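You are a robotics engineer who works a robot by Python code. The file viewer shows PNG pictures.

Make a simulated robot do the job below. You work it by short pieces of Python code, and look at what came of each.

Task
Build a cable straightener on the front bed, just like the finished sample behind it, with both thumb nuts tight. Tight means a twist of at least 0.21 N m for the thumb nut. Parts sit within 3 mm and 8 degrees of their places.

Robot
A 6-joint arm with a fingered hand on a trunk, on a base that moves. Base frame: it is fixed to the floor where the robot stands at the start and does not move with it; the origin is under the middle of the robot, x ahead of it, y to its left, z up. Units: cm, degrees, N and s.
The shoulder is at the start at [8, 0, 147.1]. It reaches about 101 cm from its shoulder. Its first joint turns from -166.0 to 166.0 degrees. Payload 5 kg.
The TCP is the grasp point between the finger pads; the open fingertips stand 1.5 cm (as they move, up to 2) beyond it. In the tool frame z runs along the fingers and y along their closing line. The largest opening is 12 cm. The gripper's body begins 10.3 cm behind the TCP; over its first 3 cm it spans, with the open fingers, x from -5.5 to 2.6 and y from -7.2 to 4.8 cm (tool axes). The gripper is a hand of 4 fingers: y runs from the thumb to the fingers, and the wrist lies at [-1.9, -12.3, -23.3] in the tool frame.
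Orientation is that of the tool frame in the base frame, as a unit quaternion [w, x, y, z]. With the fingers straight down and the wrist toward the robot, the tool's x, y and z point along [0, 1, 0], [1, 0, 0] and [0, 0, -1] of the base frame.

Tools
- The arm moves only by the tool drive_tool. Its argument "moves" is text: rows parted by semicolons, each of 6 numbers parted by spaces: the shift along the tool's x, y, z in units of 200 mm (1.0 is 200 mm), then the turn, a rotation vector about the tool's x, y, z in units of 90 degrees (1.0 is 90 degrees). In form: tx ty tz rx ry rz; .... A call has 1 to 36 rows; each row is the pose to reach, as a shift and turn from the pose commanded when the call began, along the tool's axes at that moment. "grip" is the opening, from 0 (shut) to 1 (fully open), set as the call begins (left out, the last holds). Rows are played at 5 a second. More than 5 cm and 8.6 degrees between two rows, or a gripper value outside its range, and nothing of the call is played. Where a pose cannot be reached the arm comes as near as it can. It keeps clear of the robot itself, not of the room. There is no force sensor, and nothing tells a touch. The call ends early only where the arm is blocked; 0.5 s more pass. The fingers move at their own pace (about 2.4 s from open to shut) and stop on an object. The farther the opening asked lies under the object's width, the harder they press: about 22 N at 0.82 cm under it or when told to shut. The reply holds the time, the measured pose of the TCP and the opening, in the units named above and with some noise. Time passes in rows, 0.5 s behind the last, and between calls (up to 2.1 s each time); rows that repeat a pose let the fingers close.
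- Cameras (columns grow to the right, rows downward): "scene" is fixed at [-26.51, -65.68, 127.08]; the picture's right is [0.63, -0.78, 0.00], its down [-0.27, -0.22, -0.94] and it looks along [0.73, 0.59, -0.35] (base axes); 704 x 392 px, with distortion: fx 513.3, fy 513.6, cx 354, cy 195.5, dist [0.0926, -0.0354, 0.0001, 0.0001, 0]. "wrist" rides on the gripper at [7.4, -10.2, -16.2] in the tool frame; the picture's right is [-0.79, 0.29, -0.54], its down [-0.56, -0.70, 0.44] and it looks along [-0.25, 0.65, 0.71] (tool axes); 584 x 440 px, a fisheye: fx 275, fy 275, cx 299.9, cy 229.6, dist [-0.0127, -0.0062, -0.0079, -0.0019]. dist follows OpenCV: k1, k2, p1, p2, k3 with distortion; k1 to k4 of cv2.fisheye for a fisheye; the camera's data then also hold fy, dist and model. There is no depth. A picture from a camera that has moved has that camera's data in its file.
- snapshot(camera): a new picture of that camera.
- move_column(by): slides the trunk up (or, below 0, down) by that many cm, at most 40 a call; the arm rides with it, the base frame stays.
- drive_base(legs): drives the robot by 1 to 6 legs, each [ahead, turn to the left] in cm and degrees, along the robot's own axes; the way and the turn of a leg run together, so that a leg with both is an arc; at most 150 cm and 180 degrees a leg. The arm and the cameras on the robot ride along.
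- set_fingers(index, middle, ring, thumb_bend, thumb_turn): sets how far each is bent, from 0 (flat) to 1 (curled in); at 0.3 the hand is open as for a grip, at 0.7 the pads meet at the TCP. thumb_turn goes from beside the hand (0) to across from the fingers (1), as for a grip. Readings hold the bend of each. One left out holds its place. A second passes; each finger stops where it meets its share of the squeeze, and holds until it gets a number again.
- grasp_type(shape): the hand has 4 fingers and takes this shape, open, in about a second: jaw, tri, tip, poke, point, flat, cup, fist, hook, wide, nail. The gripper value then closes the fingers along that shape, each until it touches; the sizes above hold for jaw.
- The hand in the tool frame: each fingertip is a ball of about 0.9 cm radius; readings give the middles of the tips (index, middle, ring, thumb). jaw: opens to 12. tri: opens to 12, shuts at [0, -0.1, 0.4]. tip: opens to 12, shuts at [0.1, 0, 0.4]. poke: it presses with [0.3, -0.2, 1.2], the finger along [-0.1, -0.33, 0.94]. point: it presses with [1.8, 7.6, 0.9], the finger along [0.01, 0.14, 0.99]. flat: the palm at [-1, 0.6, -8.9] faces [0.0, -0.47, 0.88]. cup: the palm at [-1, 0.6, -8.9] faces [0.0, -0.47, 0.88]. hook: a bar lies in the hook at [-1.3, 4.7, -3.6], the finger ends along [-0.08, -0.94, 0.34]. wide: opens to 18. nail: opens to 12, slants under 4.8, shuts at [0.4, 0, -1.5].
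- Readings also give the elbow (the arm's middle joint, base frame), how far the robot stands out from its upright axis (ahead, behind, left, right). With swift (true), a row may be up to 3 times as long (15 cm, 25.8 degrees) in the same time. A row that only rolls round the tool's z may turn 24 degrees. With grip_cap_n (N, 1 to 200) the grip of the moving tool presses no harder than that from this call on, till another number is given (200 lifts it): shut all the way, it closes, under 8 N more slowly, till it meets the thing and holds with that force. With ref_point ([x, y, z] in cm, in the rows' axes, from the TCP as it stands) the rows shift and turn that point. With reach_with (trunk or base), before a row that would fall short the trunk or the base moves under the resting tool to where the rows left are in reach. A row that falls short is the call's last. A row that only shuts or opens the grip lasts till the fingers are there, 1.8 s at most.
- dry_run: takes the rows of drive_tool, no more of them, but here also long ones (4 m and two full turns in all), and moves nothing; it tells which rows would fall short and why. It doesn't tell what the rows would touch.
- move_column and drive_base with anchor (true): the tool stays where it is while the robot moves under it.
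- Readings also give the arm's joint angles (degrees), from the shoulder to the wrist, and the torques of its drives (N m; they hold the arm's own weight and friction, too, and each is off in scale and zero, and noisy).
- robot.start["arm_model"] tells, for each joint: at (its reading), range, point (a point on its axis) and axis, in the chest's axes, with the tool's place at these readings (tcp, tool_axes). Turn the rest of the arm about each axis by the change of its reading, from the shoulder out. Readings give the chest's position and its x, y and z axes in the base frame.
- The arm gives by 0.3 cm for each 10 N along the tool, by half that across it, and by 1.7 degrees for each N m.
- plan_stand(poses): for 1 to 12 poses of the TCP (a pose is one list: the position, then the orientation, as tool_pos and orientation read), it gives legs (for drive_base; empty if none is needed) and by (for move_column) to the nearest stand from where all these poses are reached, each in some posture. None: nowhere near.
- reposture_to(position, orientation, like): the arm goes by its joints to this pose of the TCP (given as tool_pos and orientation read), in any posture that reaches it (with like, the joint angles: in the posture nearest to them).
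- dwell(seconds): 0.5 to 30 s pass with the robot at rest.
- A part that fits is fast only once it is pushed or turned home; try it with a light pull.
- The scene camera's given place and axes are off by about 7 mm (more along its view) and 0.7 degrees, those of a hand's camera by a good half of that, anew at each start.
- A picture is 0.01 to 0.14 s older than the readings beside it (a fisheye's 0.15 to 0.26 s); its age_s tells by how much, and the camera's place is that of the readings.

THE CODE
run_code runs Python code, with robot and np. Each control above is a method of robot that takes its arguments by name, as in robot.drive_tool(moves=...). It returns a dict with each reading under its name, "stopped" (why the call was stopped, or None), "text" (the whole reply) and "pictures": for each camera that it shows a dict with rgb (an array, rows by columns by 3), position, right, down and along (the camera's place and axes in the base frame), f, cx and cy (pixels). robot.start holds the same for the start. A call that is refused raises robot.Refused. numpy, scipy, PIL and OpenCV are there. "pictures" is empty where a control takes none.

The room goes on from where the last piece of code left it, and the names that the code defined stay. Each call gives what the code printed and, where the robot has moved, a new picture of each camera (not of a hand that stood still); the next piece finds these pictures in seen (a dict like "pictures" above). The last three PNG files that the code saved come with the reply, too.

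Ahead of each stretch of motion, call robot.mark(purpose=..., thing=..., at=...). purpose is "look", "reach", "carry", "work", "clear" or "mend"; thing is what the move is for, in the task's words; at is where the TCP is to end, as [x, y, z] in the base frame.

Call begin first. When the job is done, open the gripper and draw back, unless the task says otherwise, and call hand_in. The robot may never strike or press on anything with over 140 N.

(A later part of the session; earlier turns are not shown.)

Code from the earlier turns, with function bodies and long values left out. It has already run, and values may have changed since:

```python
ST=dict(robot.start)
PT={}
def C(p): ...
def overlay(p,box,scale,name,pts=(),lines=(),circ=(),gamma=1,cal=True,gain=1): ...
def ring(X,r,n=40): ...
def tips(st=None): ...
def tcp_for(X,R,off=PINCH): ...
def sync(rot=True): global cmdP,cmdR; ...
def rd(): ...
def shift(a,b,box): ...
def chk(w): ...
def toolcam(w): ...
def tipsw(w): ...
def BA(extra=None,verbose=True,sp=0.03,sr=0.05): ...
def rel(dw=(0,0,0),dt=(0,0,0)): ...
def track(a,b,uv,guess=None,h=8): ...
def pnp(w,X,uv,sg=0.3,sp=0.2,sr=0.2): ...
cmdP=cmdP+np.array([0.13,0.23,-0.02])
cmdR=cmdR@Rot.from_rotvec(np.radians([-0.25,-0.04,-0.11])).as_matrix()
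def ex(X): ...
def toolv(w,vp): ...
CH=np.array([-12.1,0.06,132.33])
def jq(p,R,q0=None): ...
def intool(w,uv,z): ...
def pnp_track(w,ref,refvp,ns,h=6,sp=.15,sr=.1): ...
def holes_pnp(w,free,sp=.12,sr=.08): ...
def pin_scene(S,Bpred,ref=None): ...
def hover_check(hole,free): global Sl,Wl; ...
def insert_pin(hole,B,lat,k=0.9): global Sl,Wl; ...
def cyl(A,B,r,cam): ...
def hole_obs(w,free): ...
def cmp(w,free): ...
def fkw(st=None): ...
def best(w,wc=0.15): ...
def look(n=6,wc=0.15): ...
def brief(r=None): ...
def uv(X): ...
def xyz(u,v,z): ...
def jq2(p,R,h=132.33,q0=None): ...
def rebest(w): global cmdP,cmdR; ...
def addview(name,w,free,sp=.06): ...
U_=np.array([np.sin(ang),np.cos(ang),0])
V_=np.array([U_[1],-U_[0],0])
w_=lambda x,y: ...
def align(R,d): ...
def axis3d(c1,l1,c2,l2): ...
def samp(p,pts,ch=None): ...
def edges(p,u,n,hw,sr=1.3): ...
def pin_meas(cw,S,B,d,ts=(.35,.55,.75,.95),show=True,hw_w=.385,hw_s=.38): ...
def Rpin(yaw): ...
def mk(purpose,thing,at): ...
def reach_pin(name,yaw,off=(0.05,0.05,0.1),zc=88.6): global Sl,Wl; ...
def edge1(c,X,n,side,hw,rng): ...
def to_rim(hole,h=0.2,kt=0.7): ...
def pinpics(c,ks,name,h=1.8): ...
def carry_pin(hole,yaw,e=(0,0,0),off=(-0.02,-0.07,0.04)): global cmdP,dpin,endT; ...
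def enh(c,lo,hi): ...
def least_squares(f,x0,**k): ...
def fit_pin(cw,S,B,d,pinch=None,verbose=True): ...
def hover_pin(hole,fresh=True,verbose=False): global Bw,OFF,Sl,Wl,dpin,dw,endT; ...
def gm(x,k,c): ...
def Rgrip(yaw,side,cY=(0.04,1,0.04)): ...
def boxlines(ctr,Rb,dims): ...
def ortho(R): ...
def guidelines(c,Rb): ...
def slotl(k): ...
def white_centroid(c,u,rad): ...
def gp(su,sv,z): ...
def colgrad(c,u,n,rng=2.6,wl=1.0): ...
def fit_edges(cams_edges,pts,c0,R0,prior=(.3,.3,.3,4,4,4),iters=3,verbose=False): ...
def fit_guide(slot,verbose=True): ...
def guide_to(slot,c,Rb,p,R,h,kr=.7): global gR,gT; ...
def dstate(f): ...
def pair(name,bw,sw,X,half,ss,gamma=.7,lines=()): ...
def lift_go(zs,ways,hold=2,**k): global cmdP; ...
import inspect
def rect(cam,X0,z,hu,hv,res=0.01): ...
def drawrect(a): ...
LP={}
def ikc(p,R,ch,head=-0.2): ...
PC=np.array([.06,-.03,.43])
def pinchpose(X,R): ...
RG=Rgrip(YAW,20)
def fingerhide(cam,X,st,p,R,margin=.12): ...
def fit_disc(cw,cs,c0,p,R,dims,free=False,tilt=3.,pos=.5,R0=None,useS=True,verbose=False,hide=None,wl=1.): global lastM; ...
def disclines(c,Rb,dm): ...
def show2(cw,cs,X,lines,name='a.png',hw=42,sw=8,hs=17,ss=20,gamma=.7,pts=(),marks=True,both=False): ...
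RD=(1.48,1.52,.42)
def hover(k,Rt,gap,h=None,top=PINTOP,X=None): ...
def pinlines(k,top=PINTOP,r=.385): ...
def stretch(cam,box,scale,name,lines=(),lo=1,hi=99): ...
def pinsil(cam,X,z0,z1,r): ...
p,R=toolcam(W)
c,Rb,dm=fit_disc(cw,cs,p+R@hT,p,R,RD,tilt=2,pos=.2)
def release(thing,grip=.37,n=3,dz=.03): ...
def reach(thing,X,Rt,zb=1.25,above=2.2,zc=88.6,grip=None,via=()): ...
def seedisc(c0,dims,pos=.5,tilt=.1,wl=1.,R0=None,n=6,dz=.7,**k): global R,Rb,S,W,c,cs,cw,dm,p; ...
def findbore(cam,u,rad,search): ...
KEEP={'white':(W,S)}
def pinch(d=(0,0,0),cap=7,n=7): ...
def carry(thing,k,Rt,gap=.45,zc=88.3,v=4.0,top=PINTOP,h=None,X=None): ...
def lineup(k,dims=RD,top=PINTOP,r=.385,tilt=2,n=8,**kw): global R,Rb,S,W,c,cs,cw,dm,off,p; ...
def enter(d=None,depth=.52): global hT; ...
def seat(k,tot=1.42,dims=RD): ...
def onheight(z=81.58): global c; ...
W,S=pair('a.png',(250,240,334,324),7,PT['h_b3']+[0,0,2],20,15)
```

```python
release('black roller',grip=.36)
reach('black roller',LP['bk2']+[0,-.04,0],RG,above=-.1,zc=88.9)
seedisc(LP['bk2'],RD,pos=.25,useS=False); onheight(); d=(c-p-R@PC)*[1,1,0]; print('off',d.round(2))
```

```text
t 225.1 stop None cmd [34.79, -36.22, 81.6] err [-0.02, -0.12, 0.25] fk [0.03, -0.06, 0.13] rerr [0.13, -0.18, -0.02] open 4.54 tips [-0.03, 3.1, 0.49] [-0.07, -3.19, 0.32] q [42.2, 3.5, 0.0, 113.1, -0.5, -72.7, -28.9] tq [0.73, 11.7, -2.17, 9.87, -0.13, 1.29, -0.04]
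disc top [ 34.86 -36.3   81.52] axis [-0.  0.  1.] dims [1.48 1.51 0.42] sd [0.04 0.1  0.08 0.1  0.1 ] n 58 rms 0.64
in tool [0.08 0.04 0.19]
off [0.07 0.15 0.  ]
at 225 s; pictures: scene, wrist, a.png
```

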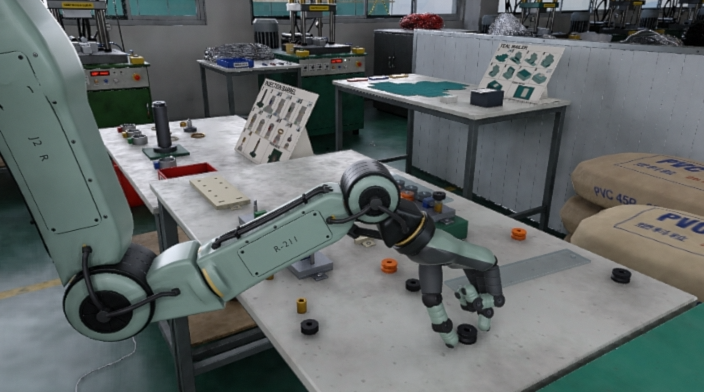

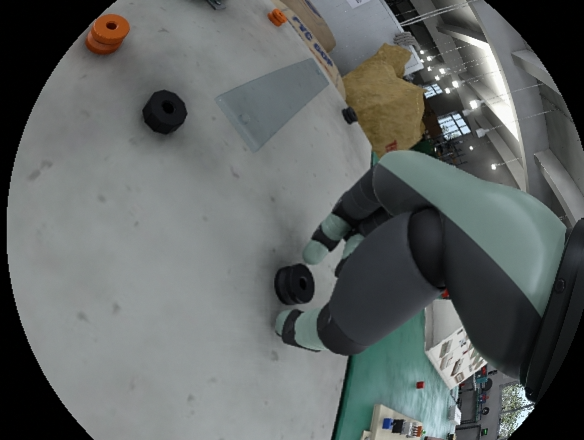

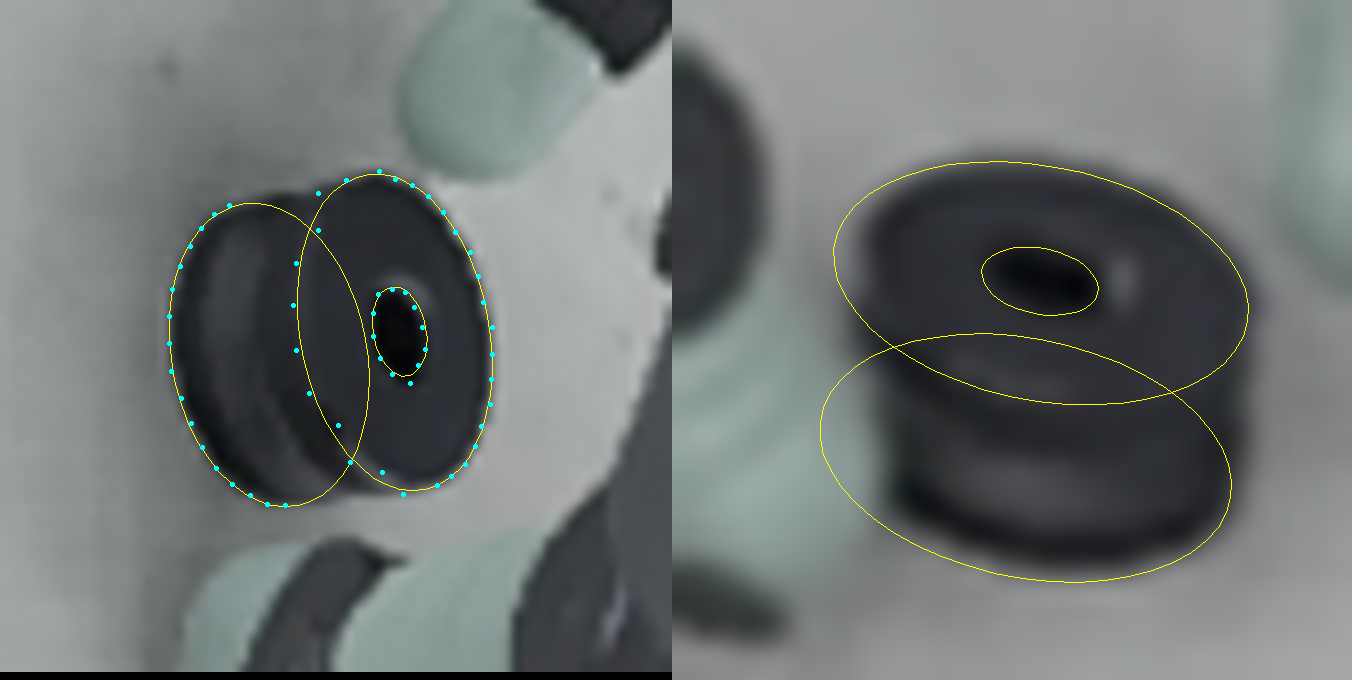

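```python
KEEP['bk2']=(W,S)
pinch(d*.8)
seedisc(c-.25*V_,RD,pos=.3,tilt=2,useS=False); onheight(); hT=R.T@(c-p); print(hT)
```

```text
t 227.0 stop None cmd [34.84, -36.1, 81.6] err [-0.0, -0.1, 0.15] fk [0.04, -0.17, 0.08] rerr [0.13, -0.18, -0.02] open 2.57 tips [0.11, 2.08, 0.46] [-0.09, -2.17, 0.3] q [42.1, 3.5, 0.0, 113.0, -0.6, -72.6, -28.8] tq [0.75, 10.78, -1.75, 10.44, 0.08, 1.43, 0.06]
disc top [ 34.87 -36.36  81.44] axis [-0.022  0.022  1.   ] dims [1.48 1.51 0.42] sd [0.05 0.12 0.1  0.86 1.04] n 43 rms 0.88
in tool [-0.04  0.04  0.27]
[ 0.048 -0.081  0.078]
at 227 s; pictures: scene, wrist, a.png
```

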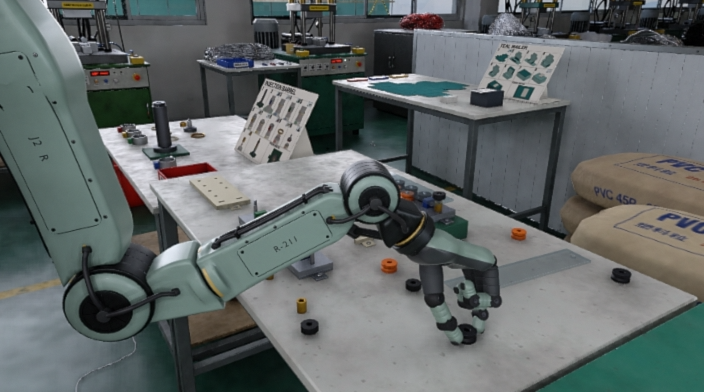

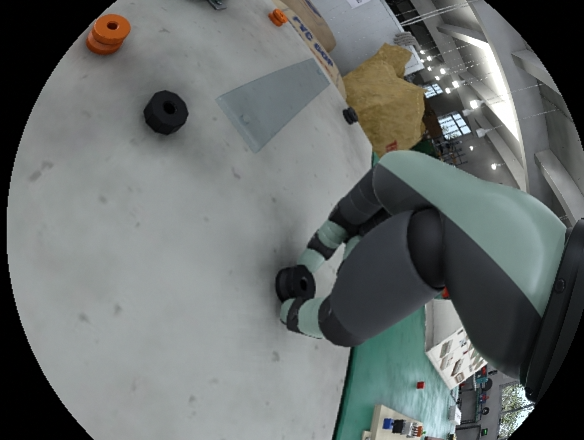

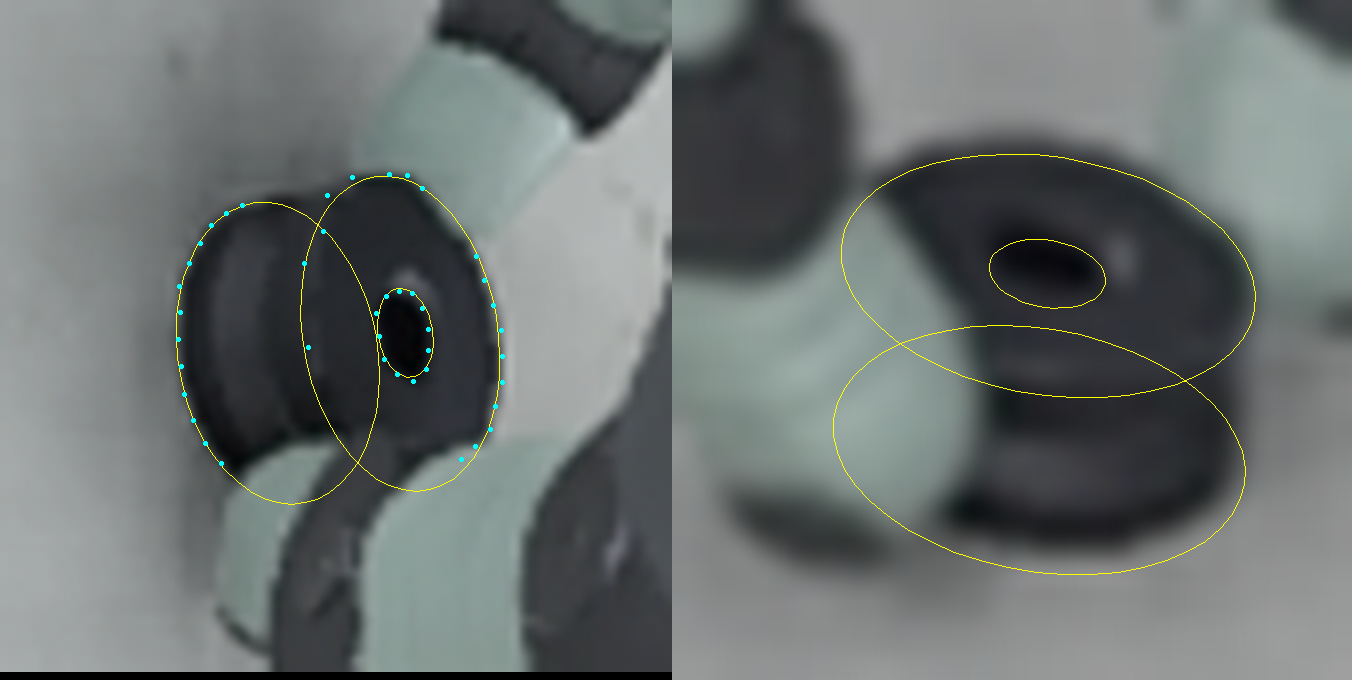

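```python
carry('black roller','h_b4',RG,zc=88.9,gap=.4)
lineup('h_b4')
```

```text
t 230.8 stop None cmd [38.41, 0.45, 85.5] err [-0.04, -0.16, 0.09] fk [0.03, -0.1, 0.11] rerr [0.16, -0.18, 0.14] open 2.68 tips [0.12, 2.1, 0.53] [-0.15, -2.37, 0.3] q [-18.8, -0.5, 0.0, 124.8, -38.2, -97.7, 17.7] tq [1.34, 8.61, -2.06, 9.88, -1.2, 1.2, -0.03]
disc top [38.36  0.48 85.52] axis [-0.001  0.013  1.   ] dims [1.47 1.5  0.4 ] sd [0.01 0.02 0.01 0.65 0.76] n 79 rms 0.93
in tool [ 0.09 -0.11  0.03] off uvz [-0.08 -0.03  0.46]
at 231 s; pictures: scene, wrist, a.png, b.png
```

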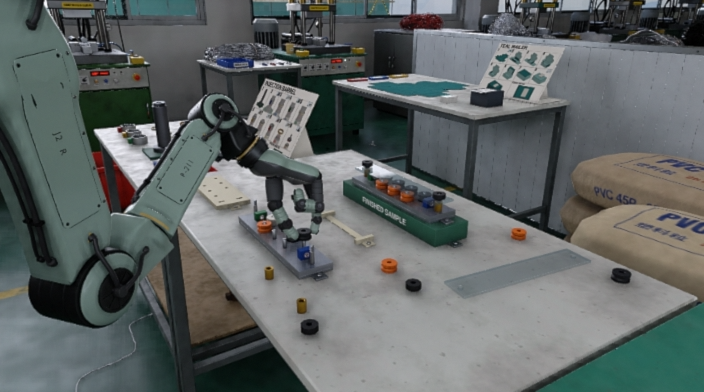

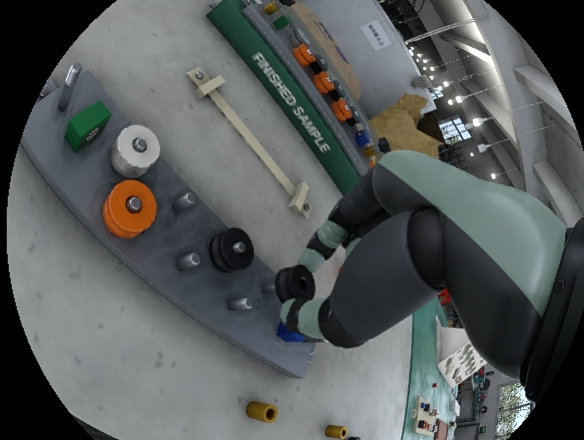

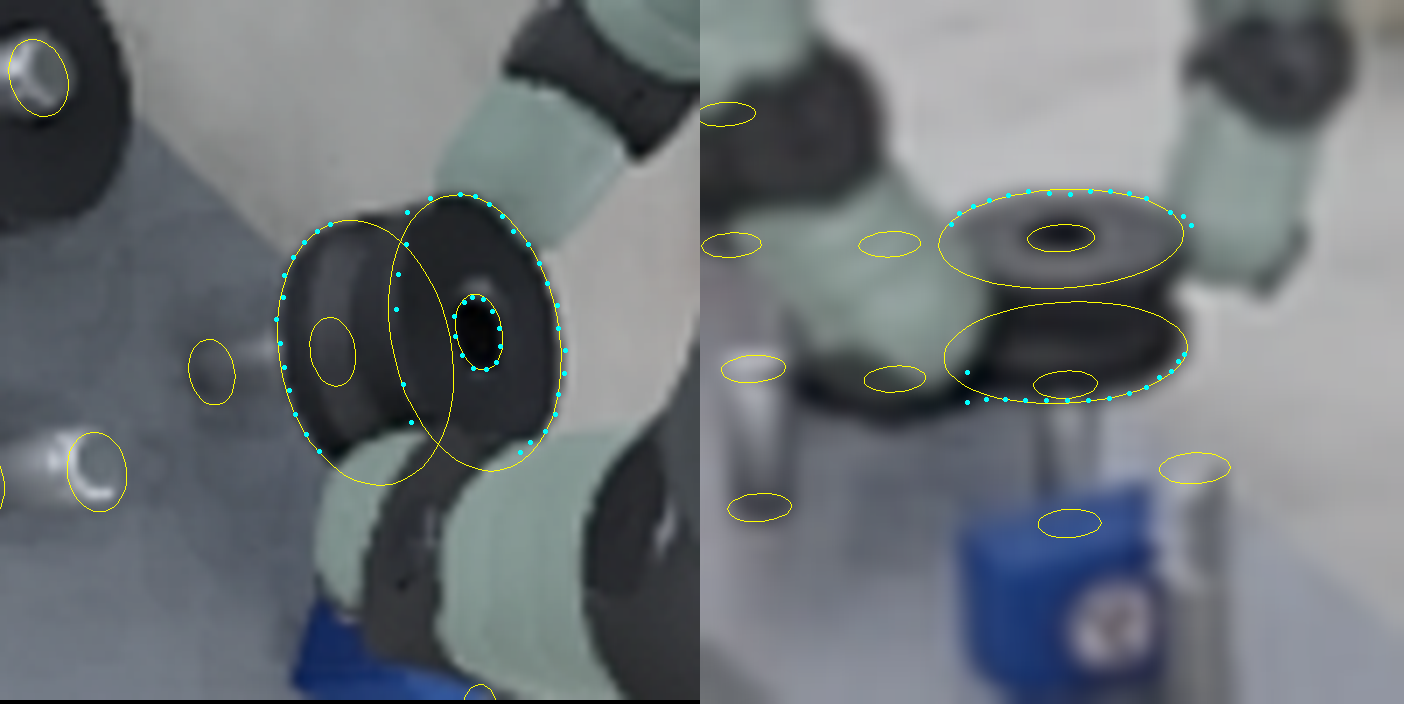

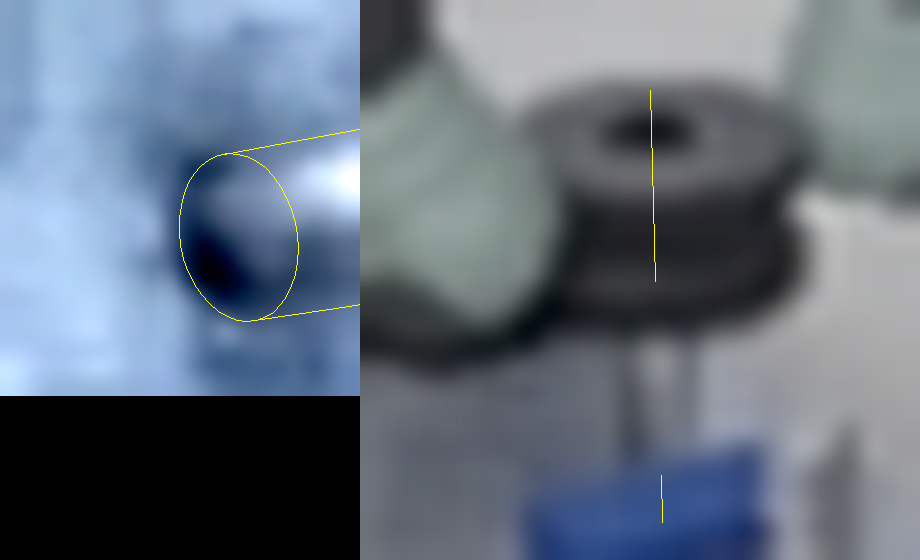

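```python
def free(q0,lim=(1.1,.5,.5)):
    q=np.array(ST['joint torques'])-q0; ok=abs(q[3])<lim[0] and abs(q[4])<lim[1] and abs(q[5])<lim[2] and (fkw()[0]-cmdP)[2]<.27
    print('free' if ok else 'RESISTANCE',q); return ok
q0=np.array(ST['joint torques'])
enter(.09*U_+.05*V_)
if free(q0): seat('h_b4',tot=cmdP[2]-83.15)
```

```text
t 232.3 stop None cmd [38.49, 0.52, 84.53] err [-0.05, 0.04, 0.22] fk [0.04, 0.01, 0.16] rerr [0.16, -0.18, 0.14] open 2.68 tips [0.12, 2.1, 0.53] [-0.15, -2.37, 0.3] q [-19.0, -1.0, 0.0, 123.6, -38.1, -96.4, 18.8] tq [0.83, 8.81, -2.04, 9.99, -1.3, 1.11, 0.04]
tips moved [[0.0, 0.0, 0.0], [0.0, 0.0, 0.0]] dtq [-0.51  0.2   0.02  0.11 -0.1  -0.09  0.07]
free [-0.51  0.2   0.02  0.11 -0.1  -0.09  0.07]
t 233.6 stop None cmd [38.49, 0.52, 83.15] err [0.06, 0.08, 0.21] fk [0.11, 0.01, 0.16] rerr [0.16, -0.18, 0.14] open 2.71 tips [0.12, 2.1, 0.53] [-0.15, -2.37, 0.3] q [-19.0, -1.8, 0.0, 121.9, -38.0, -94.4, 20.4] tq [0.97, 9.48, -1.96, 10.09, -1.09, 1.0, -0.03]
tips moved [[0.0, 0.0, 0.0], [0.0, 0.0, 0.0]] dtq [ 0.14  0.67  0.08  0.1   0.21 -0.11 -0.07]
disc top [38.5   0.7  83.26] axis [0.007 0.035 0.999] dims [1.46 1.52 0.42] sd [0.02 0.02 0.02 0.73 0.82] n 81 rms 1.28
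in tool [ 0.12 -0.12 -0.02]
off uvz [0.14 0.04 0.07]
at 234 s; pictures: scene, wrist, a.png
```

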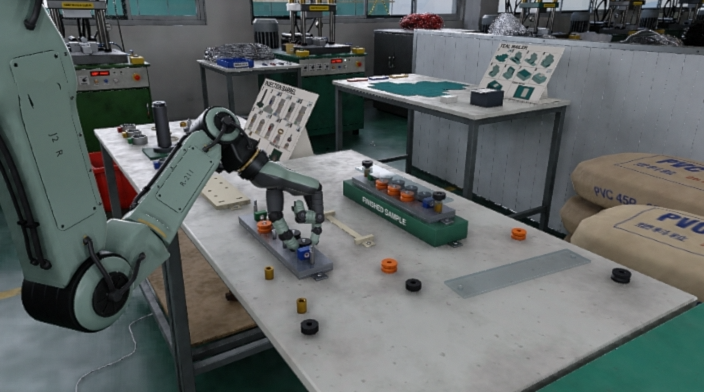

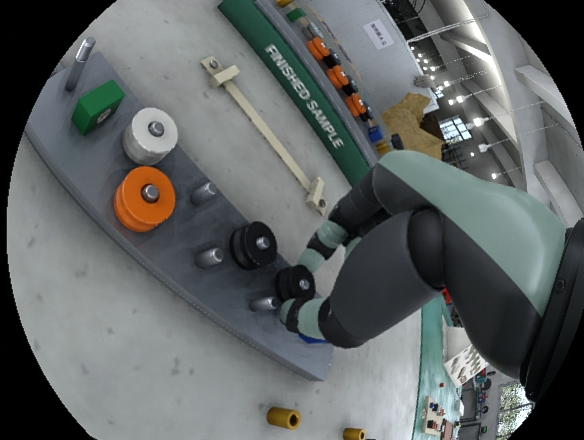

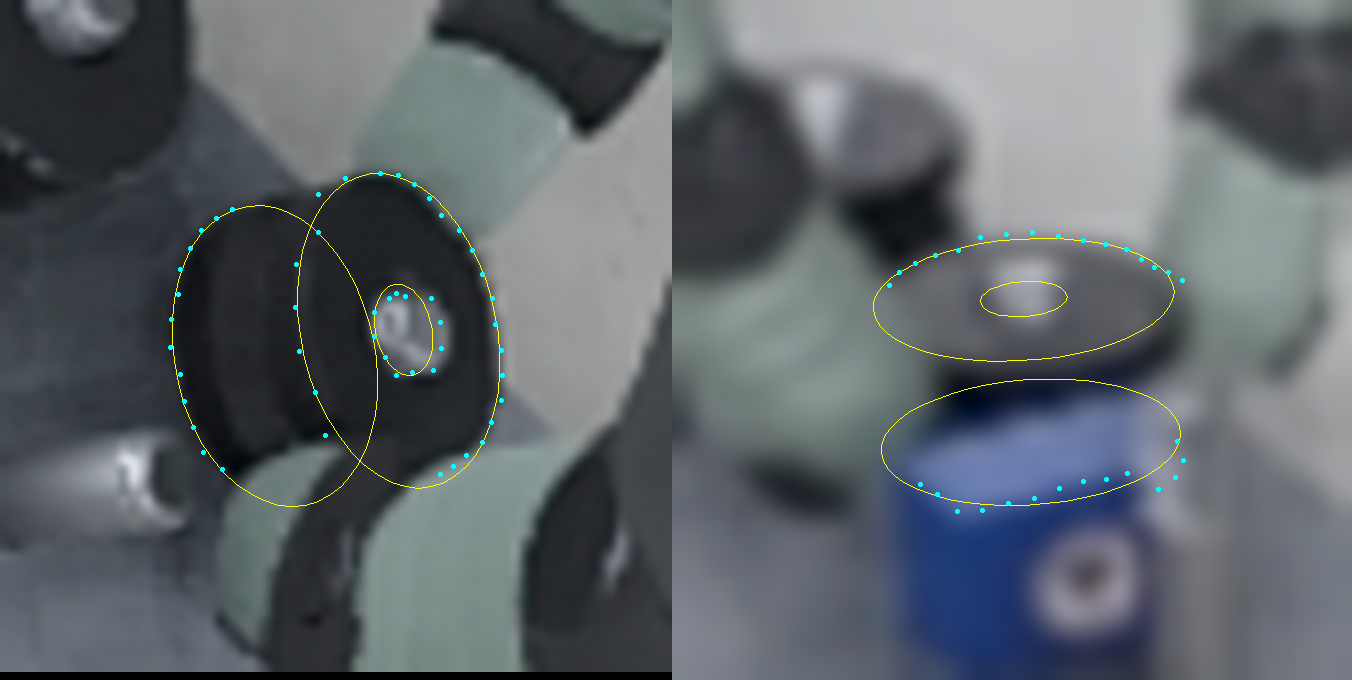

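```python
LP['or1']=np.array([44.5,-15.45,81.56])
release('black roller',grip=.36)
reach('orange roller',LP['or1'],RG,above=-.1,zc=88.7)
seedisc(LP['or1'],RD,pos=.25,useS=False); onheight(); d=(c-p-R@PC)*[1,1,0]; print('off',d.round(2))
```

```text
t 238.1 stop None cmd [44.54, -15.37, 81.6] err [-0.11, -0.11, 0.25] fk [-0.05, 0.08, 0.13] rerr [0.08, -0.08, 0.06] open 4.41 tips [0.1, 3.01, 0.49] [0.05, -3.2, 0.34] q [7.2, 3.4, 0.0, 113.2, -24.3, -79.6, 2.5] tq [1.57, 11.5, -1.69, 10.26, -0.92, 1.1, 0.02]
disc top [ 44.52 -15.53  81.56] axis [-0.  0.  1.] dims [1.49 1.51 0.41] sd [0.04 0.11 0.09 0.1  0.1 ] n 58 rms 0.63
in tool [-0.08  0.08  0.25]
off [ 0.06 -0.07  0.  ]
at 238 s; pictures: scene, wrist, a.png
```

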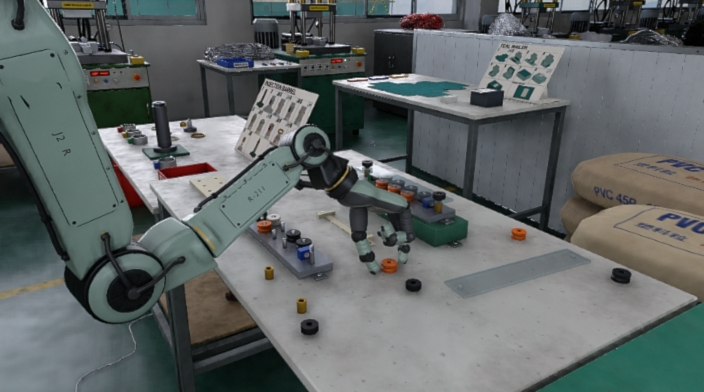

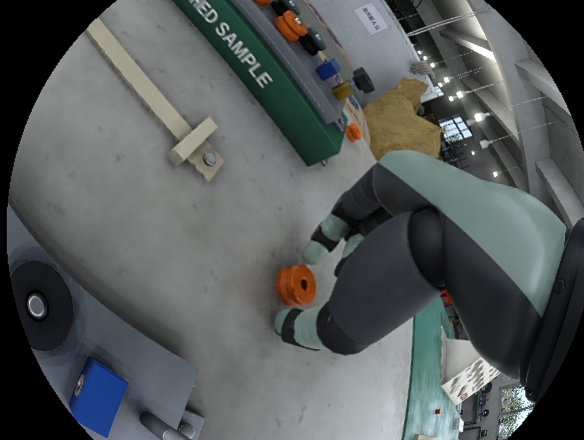

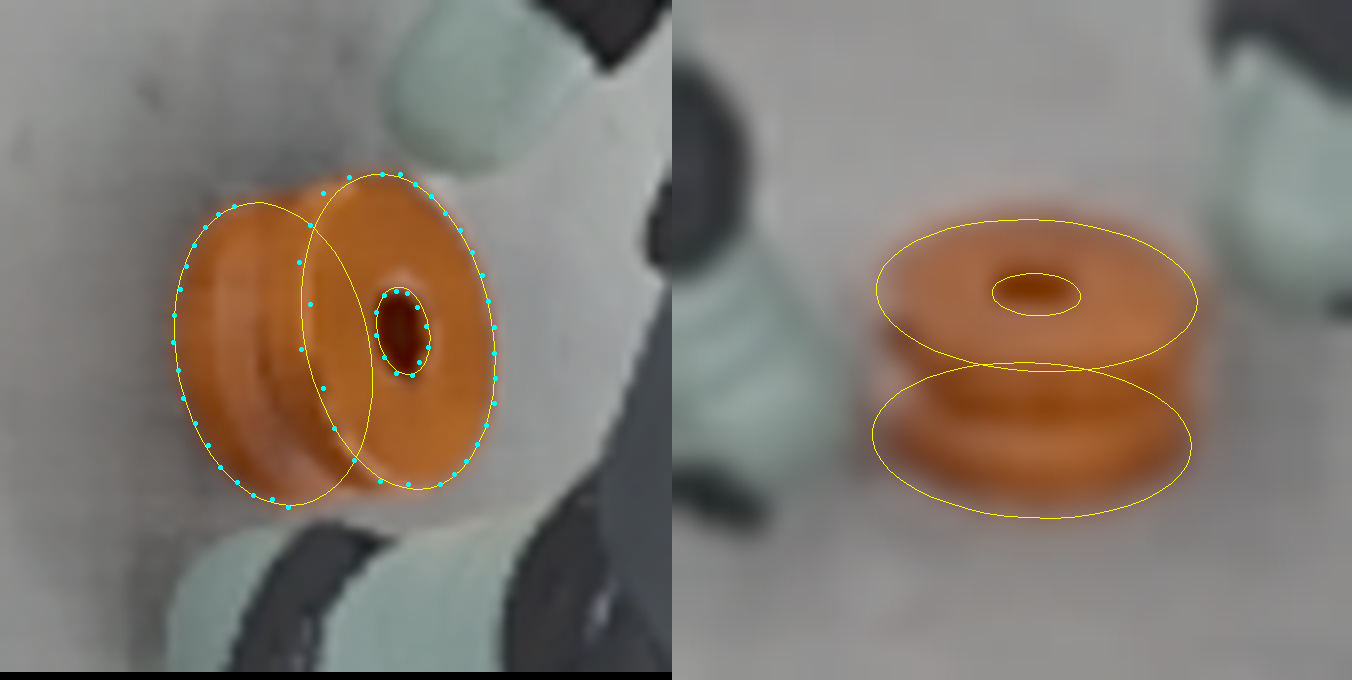

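```python
KEEP['or1']=(W,S)
def grab(d,dims=RD,ztop=81.58,wd=(4.1,4.8)):
    global hT
    pinch(d)
    seedisc(c-.2*cmdR[:,1],dims,pos=.3,tilt=2,useS=False); onheight(ztop); hT=R.T@(c-p)
    t=np.array(ST['fingertips']); w=np.linalg.norm(t[0]-t[3]); print('hT',hT.round(2),'tip distance',w.round(2))
    return wd[0]<w<wd[1] and Rb[2,2]>.997 and abs(hT[0])<.35
if grab(d*.8):
    carry('orange roller','h_f3',RG,zc=88.7,gap=.4)
    lineup('h_f3')
```

```text
t 240.7 stop None cmd [44.59, -15.43, 81.6] err [-0.12, 0.15, 0.15] fk [-0.06, 0.03, 0.08] rerr [0.04, -0.25, -0.0] open 2.58 tips [0.07, 2.09, 0.45] [-0.01, -2.18, 0.18] q [7.3, 3.4, 0.0, 113.1, -24.3, -79.4, 2.4] tq [1.33, 12.02, -2.05, 10.65, -0.89, 1.32, 0.03]
disc top [ 44.56 -15.52  81.44] axis [-0.021  0.023  1.   ] dims [1.48 1.52 0.41] sd [0.05 0.11 0.09 0.73 0.99] n 44 rms 0.8
in tool [-0.04  0.06  0.28]
hT [ 0.04 -0.06  0.1 ] tip distance 4.28
t 243.6 stop None cmd [36.29, 3.7, 85.52] err [0.03, -0.07, -0.01] fk [0.1, -0.13, 0.03] rerr [0.04, -0.25, -0.0] open 2.58 tips [0.07, 2.09, 0.45] [-0.01, -2.18, 0.18] q [-25.2, -1.5, 0.0, 125.8, -41.1, -101.1, 21.8] tq [1.47, 8.01, -2.26, 10.69, -1.28, 1.08, 0.0]
disc top [36.32  3.65 85.43] axis [-0.026  0.016  1.   ] dims [1.47 1.51 0.41] sd [0.01 0.02 0.01 0.64 0.97] n 77 rms 1.07
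in tool [ 0.04 -0.05  0.09] off uvz [-0.11  0.1   0.37]
at 244 s; pictures: scene, wrist, a.png, b.png
```

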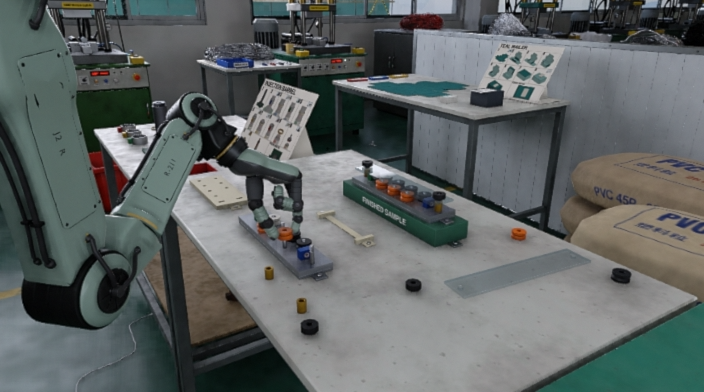

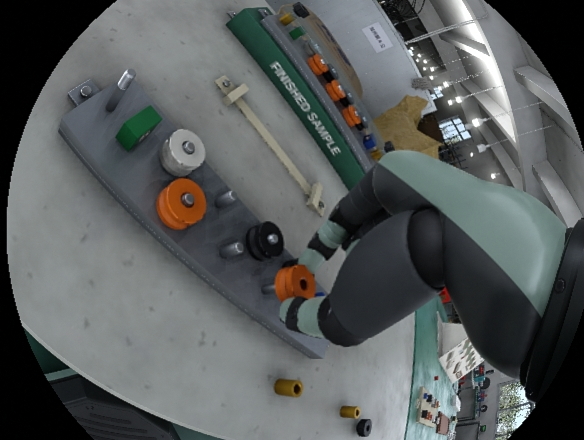

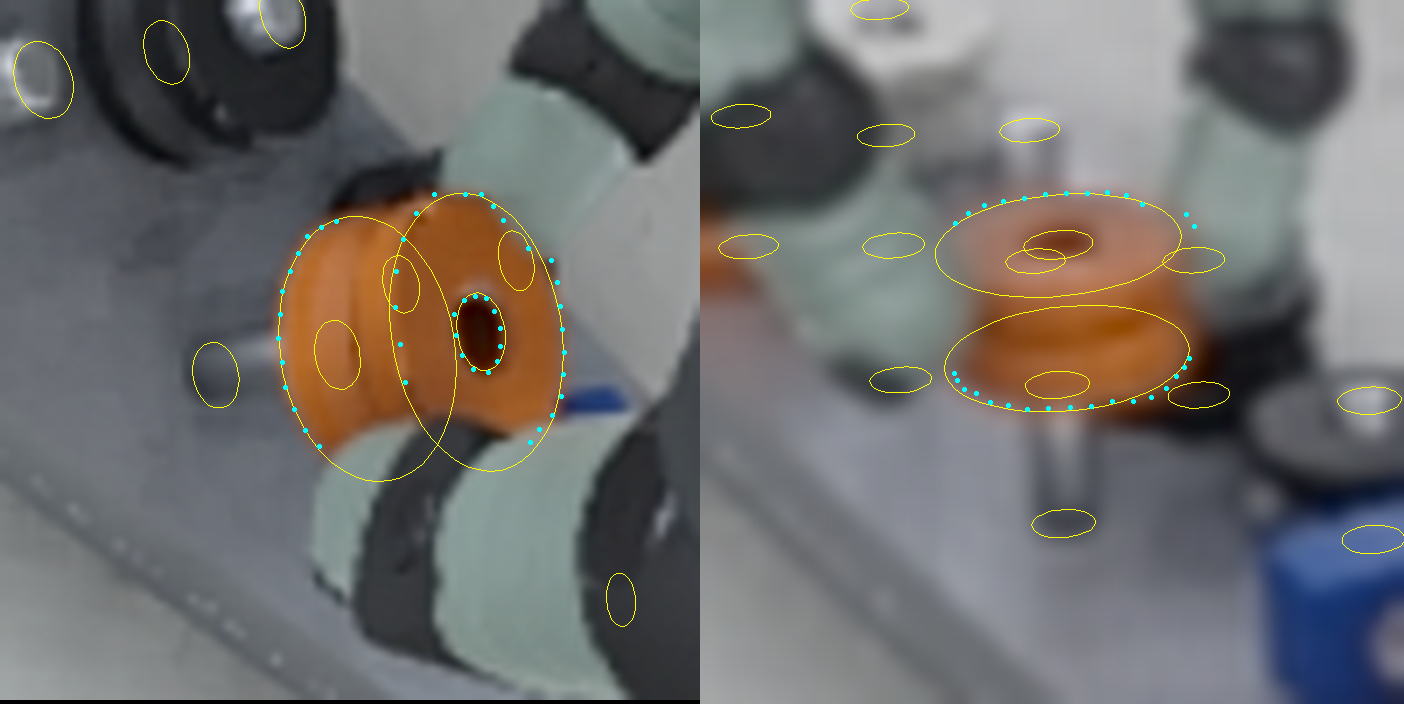

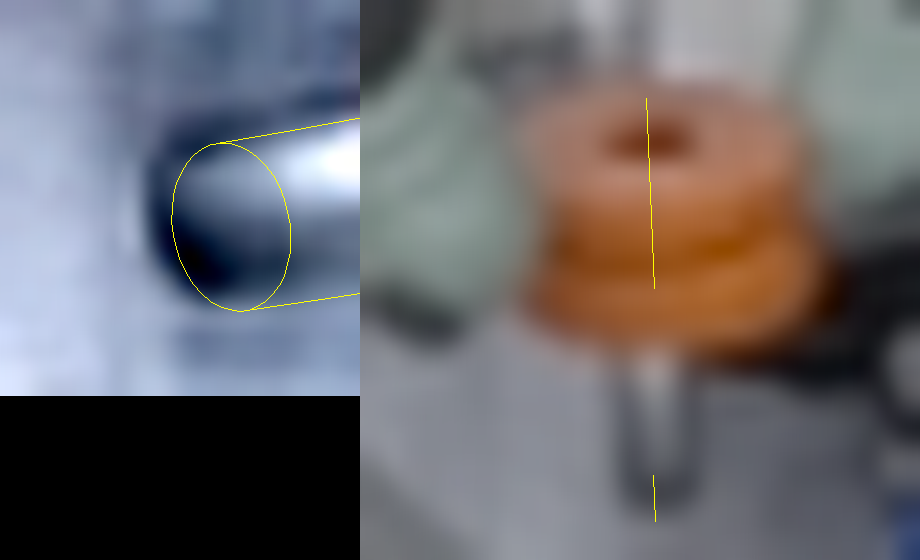

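```python
q0=np.array(ST['joint torques'])
enter(.06*U_-.06*V_)
if free(q0): seat('h_f3',tot=cmdP[2]-83.17)
```

```text
t 245.1 stop None cmd [36.25, 3.78, 84.63] err [0.1, 0.0, 0.14] fk [0.15, 0.07, 0.05] rerr [0.22, -0.12, -0.03] open 2.58 tips [0.07, 2.09, 0.45] [-0.01, -2.18, 0.18] q [-25.6, -2.0, 0.0, 124.7, -41.0, -100.0, 23.1] tq [1.62, 8.47, -1.99, 10.18, -1.26, 1.09, 0.03]
tips moved [[0.0, 0.0, 0.0], [0.0, 0.0, 0.0]] dtq [ 0.15  0.46  0.27 -0.51  0.02  0.01  0.03]
free [ 0.15  0.46  0.27 -0.51  0.02  0.01  0.03]
t 246.5 stop None cmd [36.25, 3.78, 83.17] err [-0.1, -0.05, 0.2] fk [0.1, -0.05, 0.2] rerr [0.04, -0.25, -0.0] open 2.58 tips [0.07, 2.09, 0.45] [-0.01, -2.18, 0.18] q [-25.5, -3.0, 0.0, 123.3, -40.8, -98.1, 24.7] tq [1.32, 8.21, -2.06, 9.8, -1.3, 0.9, -0.07]
tips moved [[0.0, 0.0, 0.0], [0.0, 0.0, 0.0]] dtq [-0.3  -0.26 -0.07 -0.38 -0.04 -0.19 -0.1 ]
disc top [36.18  3.83 83.31] axis [-0.021 -0.006  1.   ] dims [1.48 1.51 0.42] sd [0.02 0.03 0.02 0.81 1.02] n 76 rms 1.45
in tool [ 0.04 -0.12  0.02]
off uvz [ 0.05 -0.11  0.12]
at 246 s; pictures: scene, wrist, a.png
```

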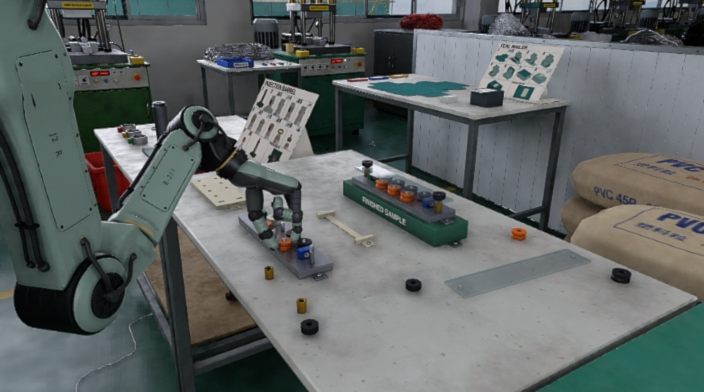

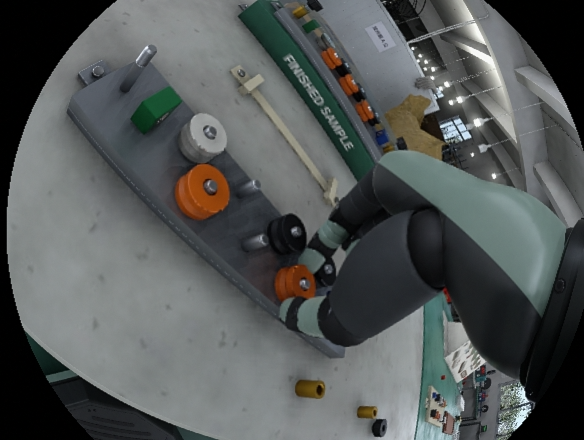

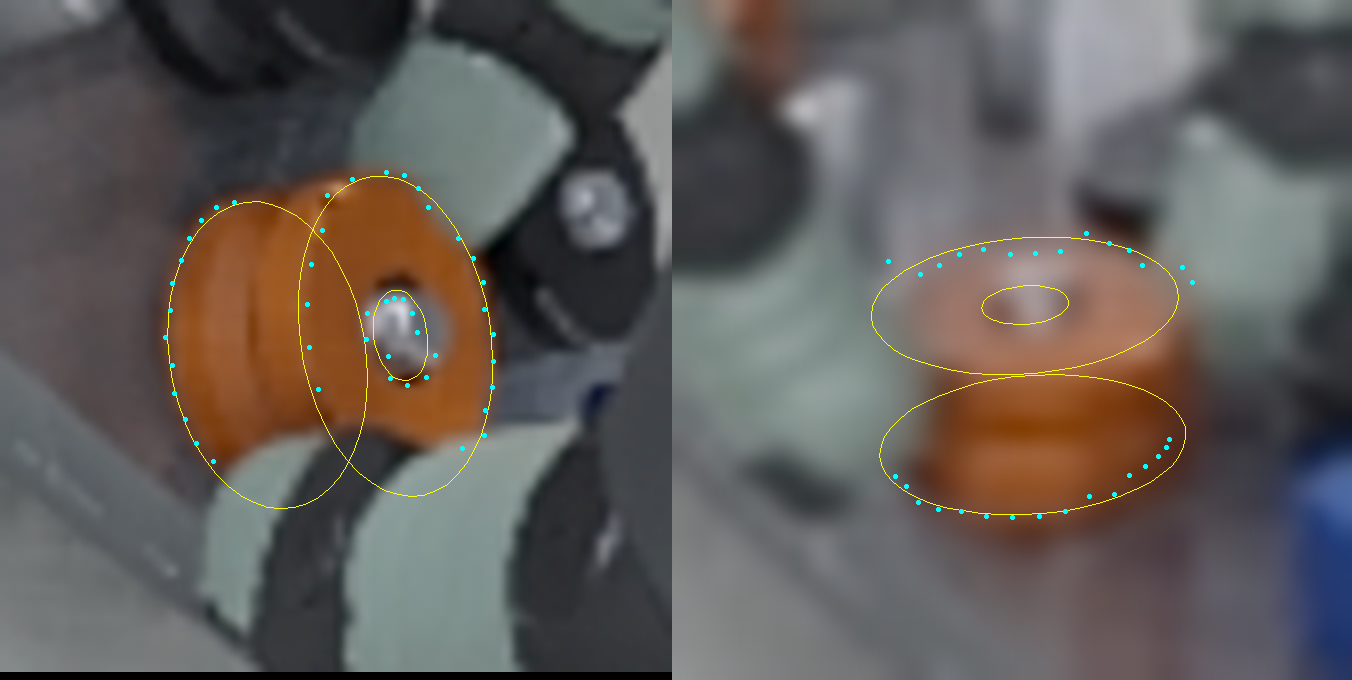

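```python
W,S=look(10); cw=C(W); cs=C(S); p,R=toolcam(W)
SD=(.8,2.08,.45); out=[]
for k,c0 in (('sp1',np.array([28.25,-.65,82.11])),('sp2',np.array([24.4,-12.58,82.11]))):
    c,Rb,dm=fit_disc(cw,cs,c0,p,R,SD,free=True,tilt=.1,pos=.2); LP[k]=c
    show2(cw,cs,c-[0,0,1],disclines(c,Rb,dm),name=k+'.png',hw=24,sw=14,hs=12,ss=28)
for k,X,z in (('sp1',LP['sp1'],82.0),('sp2',LP['sp2'],82.0),('studL',PT['studLb'],84),('studL',PT['studLb'],88),('studR',PT['studRb'],84),('studR',PT['studRb'],88)):
    print(k,z,[(y,ikc(np.r_[X[:2],z],Rgrip(y,20),CH)) for y in (-60,-45,-30,-18)])
print(ST['elbow'],ST['stands out'])
```

```text
disc top [28.21 -0.59 82.07] axis [-0.001  0.     1.   ] dims [0.7  2.09 0.43] sd [0.01 0.02 0.02 0.1  0.11] n 93 rms 1.33
disc top [ 24.39 -12.63  81.97] axis [-0. -0.  1.] dims [0.78 1.95 0.4 ] sd [0.02 0.02 0.02 0.1  0.1 ] n 93 rms 1.2
sp1 82.0 [(-60, [-25, -2, 120, -51, -122, 53]), (-45, [-26, -7, 125, -49, -113, 44]), (-30, [-26, -13, 130, -45, -103, 35]), (-18, [-24, -17, 134, -40, -94, 26])]
sp2 82.0 [(-60, [-5, -12, 129, -47, -109, 40]), (-45, [-3, -17, 134, -42, -98, 30]), (-30, [1, -23, 137, -34, -85, 18]), (-18, [7, -27, 140, -24, -76, 3])]
studL 84 [(-60, [-37, 32, 75, -45, -124, 72]), (-45, [-39, 27, 84, -48, -117, 59]), (-30, [-40, 21, 92, -47, -110, 47]), (-18, [-40, 17, 98, -45, -103, 37])]
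studL 88 [(-60, [-37, 33, 79, -49, -128, 66]), (-45, [-39, 28, 88, -50, -121, 54]), (-30, [-40, 23, 96, -49, -114, 42]), (-18, [-40, 19, 102, -46, -107, 33])]
studR 84 [(-60, [-15, 6, 114, -50, -117, 44]), (-45, [-15, 1, 120, -47, -108, 34]), (-30, [-14, -4, 126, -41, -99, 24]), (-18, [-11, -8, 130, -34, -91, 14])]
studR 88 [(-60, [-15, 8, 118, -53, -121, 38]), (-45, [-15, 3, 125, -49, -113, 29]), (-30, [-14, -1, 130, -42, -104, 19]), (-18, [-11, -5, 134, -34, -97, 9])]
[-2.9, 0.99, 91.62] [54.2, 29.6, 33.8, 33.8]
at 246 s; pictures: sp1.png, sp2.png
```

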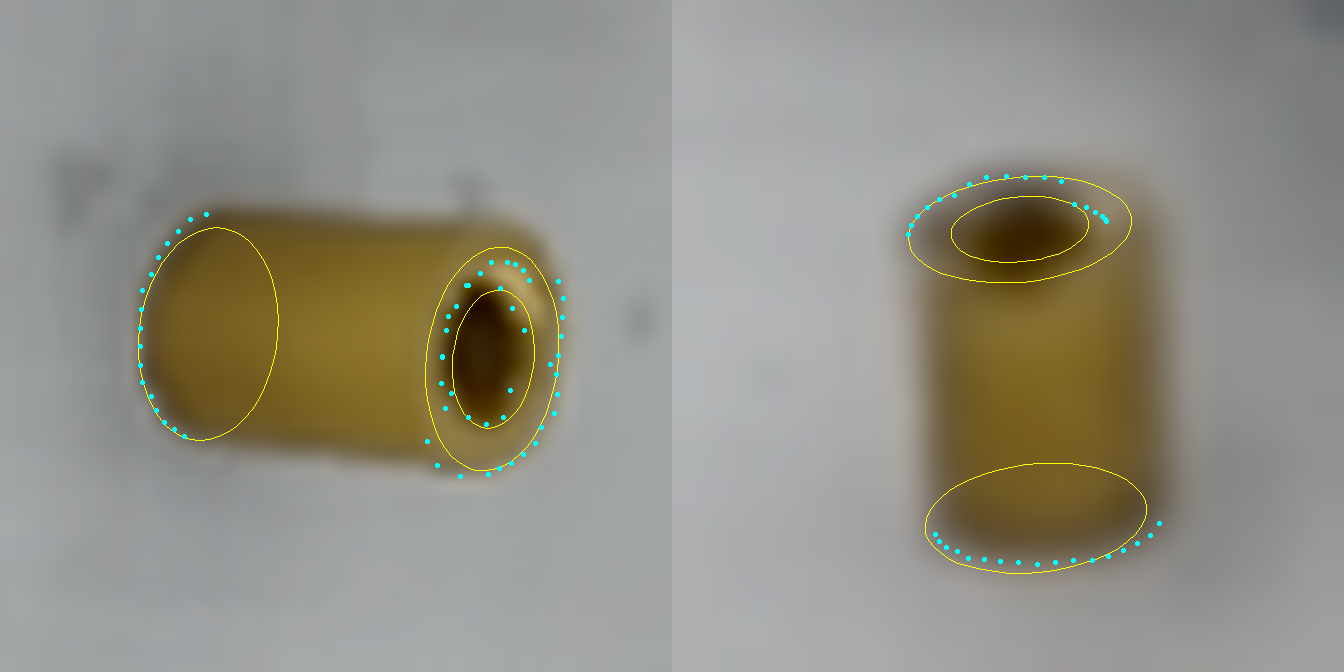

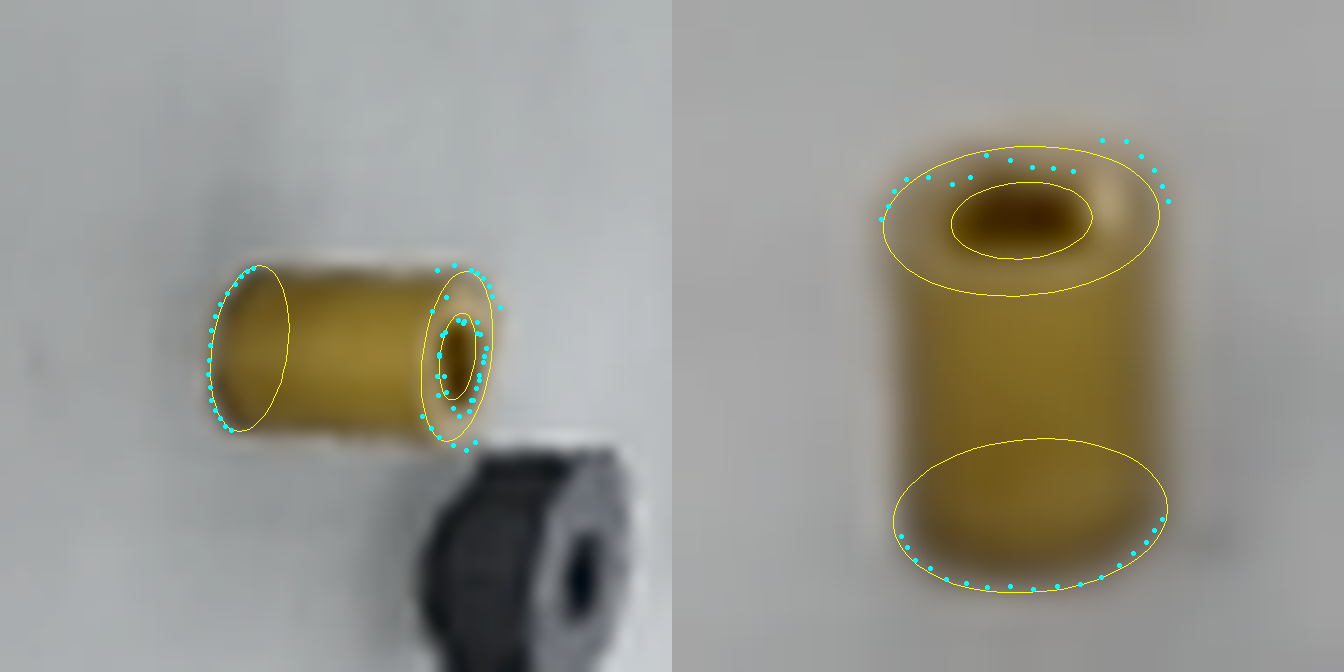

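```python
src=inspect.getsource(fit_disc)
src=src.replace("def fit_disc(cw,cs,c0,p,R,dims,","def fit_disc(cw,cs,c0,p,R,dims,sides=None,")
src=src.replace("rr,z={'top':(r,0),'bore':(rb,0),'bot':(r,-h)}[kind]","rr,z={'top':(r,0),'bore':(rb,0),'bot':(r,-h)}[kind] if isinstance(kind,str) else (r,-h*kind)")
src=src.replace("            for kind,angs,sg in spec:","""            if (dims[0]<1 if sides is None else sides):
                spec=[('bot',np.arange(-75,76,15),.4)]+([('top',np.arange(105,256,15),.5),('bore',np.arange(0,360,45),.7)] if fish else [])+[(float(t),np.array([-88,88]),.25) for t in np.linspace(.15,.9,7 if fish else 5)]
            for kind,angs,sg in spec:""")
src=src.replace("d=proj(cam,pt(x,kind,a+.01))-u;","d=(proj(cam,pt(x,kind,a+.01)) if isinstance(kind,str) else proj(cam,pt(x,kind+.01,a)))-u;")
exec(src); FD_SRC=src
SD=(.78,2.03,.43)
for k in ('sp1','sp2'):
    c,Rb,dm=fit_disc(cw,cs,LP[k],p,R,SD,free=True,tilt=.1,pos=.2); LP[k]=c
RS=Rgrip(-28,20)
release('orange roller',grip=.31)
reach('brass spacer',LP['sp1'],RS,zb=1.55,above=-.1,zc=87.2)
seedisc(LP['sp1'],SD,pos=.25,dz=1); d=(c-p-R@PC)*[1,1,0]; print('off',d.round(2))
```

```text
disc top [28.28 -0.64 82.01] axis [0. 0. 1.] dims [0.79 1.98 0.43] sd [0.01 0.02 0.02 0.1  0.1 ] n 65 rms 0.51
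disc top [ 24.39 -12.64  81.98] axis [-0.  0.  1.] dims [0.79 1.95 0.41] sd [0.01 0.02 0.03 0.1  0.1 ] n 65 rms 0.71
t 250.1 stop None cmd [28.33, -0.56, 81.9] err [-0.1, 0.04, 0.02] fk [-0.05, -0.01, -0.03] rerr [-0.15, -0.0, -0.13] open 3.73 tips [0.02, 2.79, 0.57] [0.04, -2.79, 0.38] q [-25.9, -13.7, 0.0, 130.6, -43.9, -101.3, 33.4] tq [1.43, 3.89, -1.95, 10.15, -1.43, 0.87, -0.11]
disc top [28.33 -0.62 82.05] axis [-0.  0.  1.] dims [0.78 2.03 0.43] sd [0.01 0.02 0.02 0.1  0.1 ] n 65 rms 0.6
in tool [-0.09  0.08 -0.13]
off [0.1  0.01 0.  ]
at 250 s; pictures: scene, wrist, a.png
```

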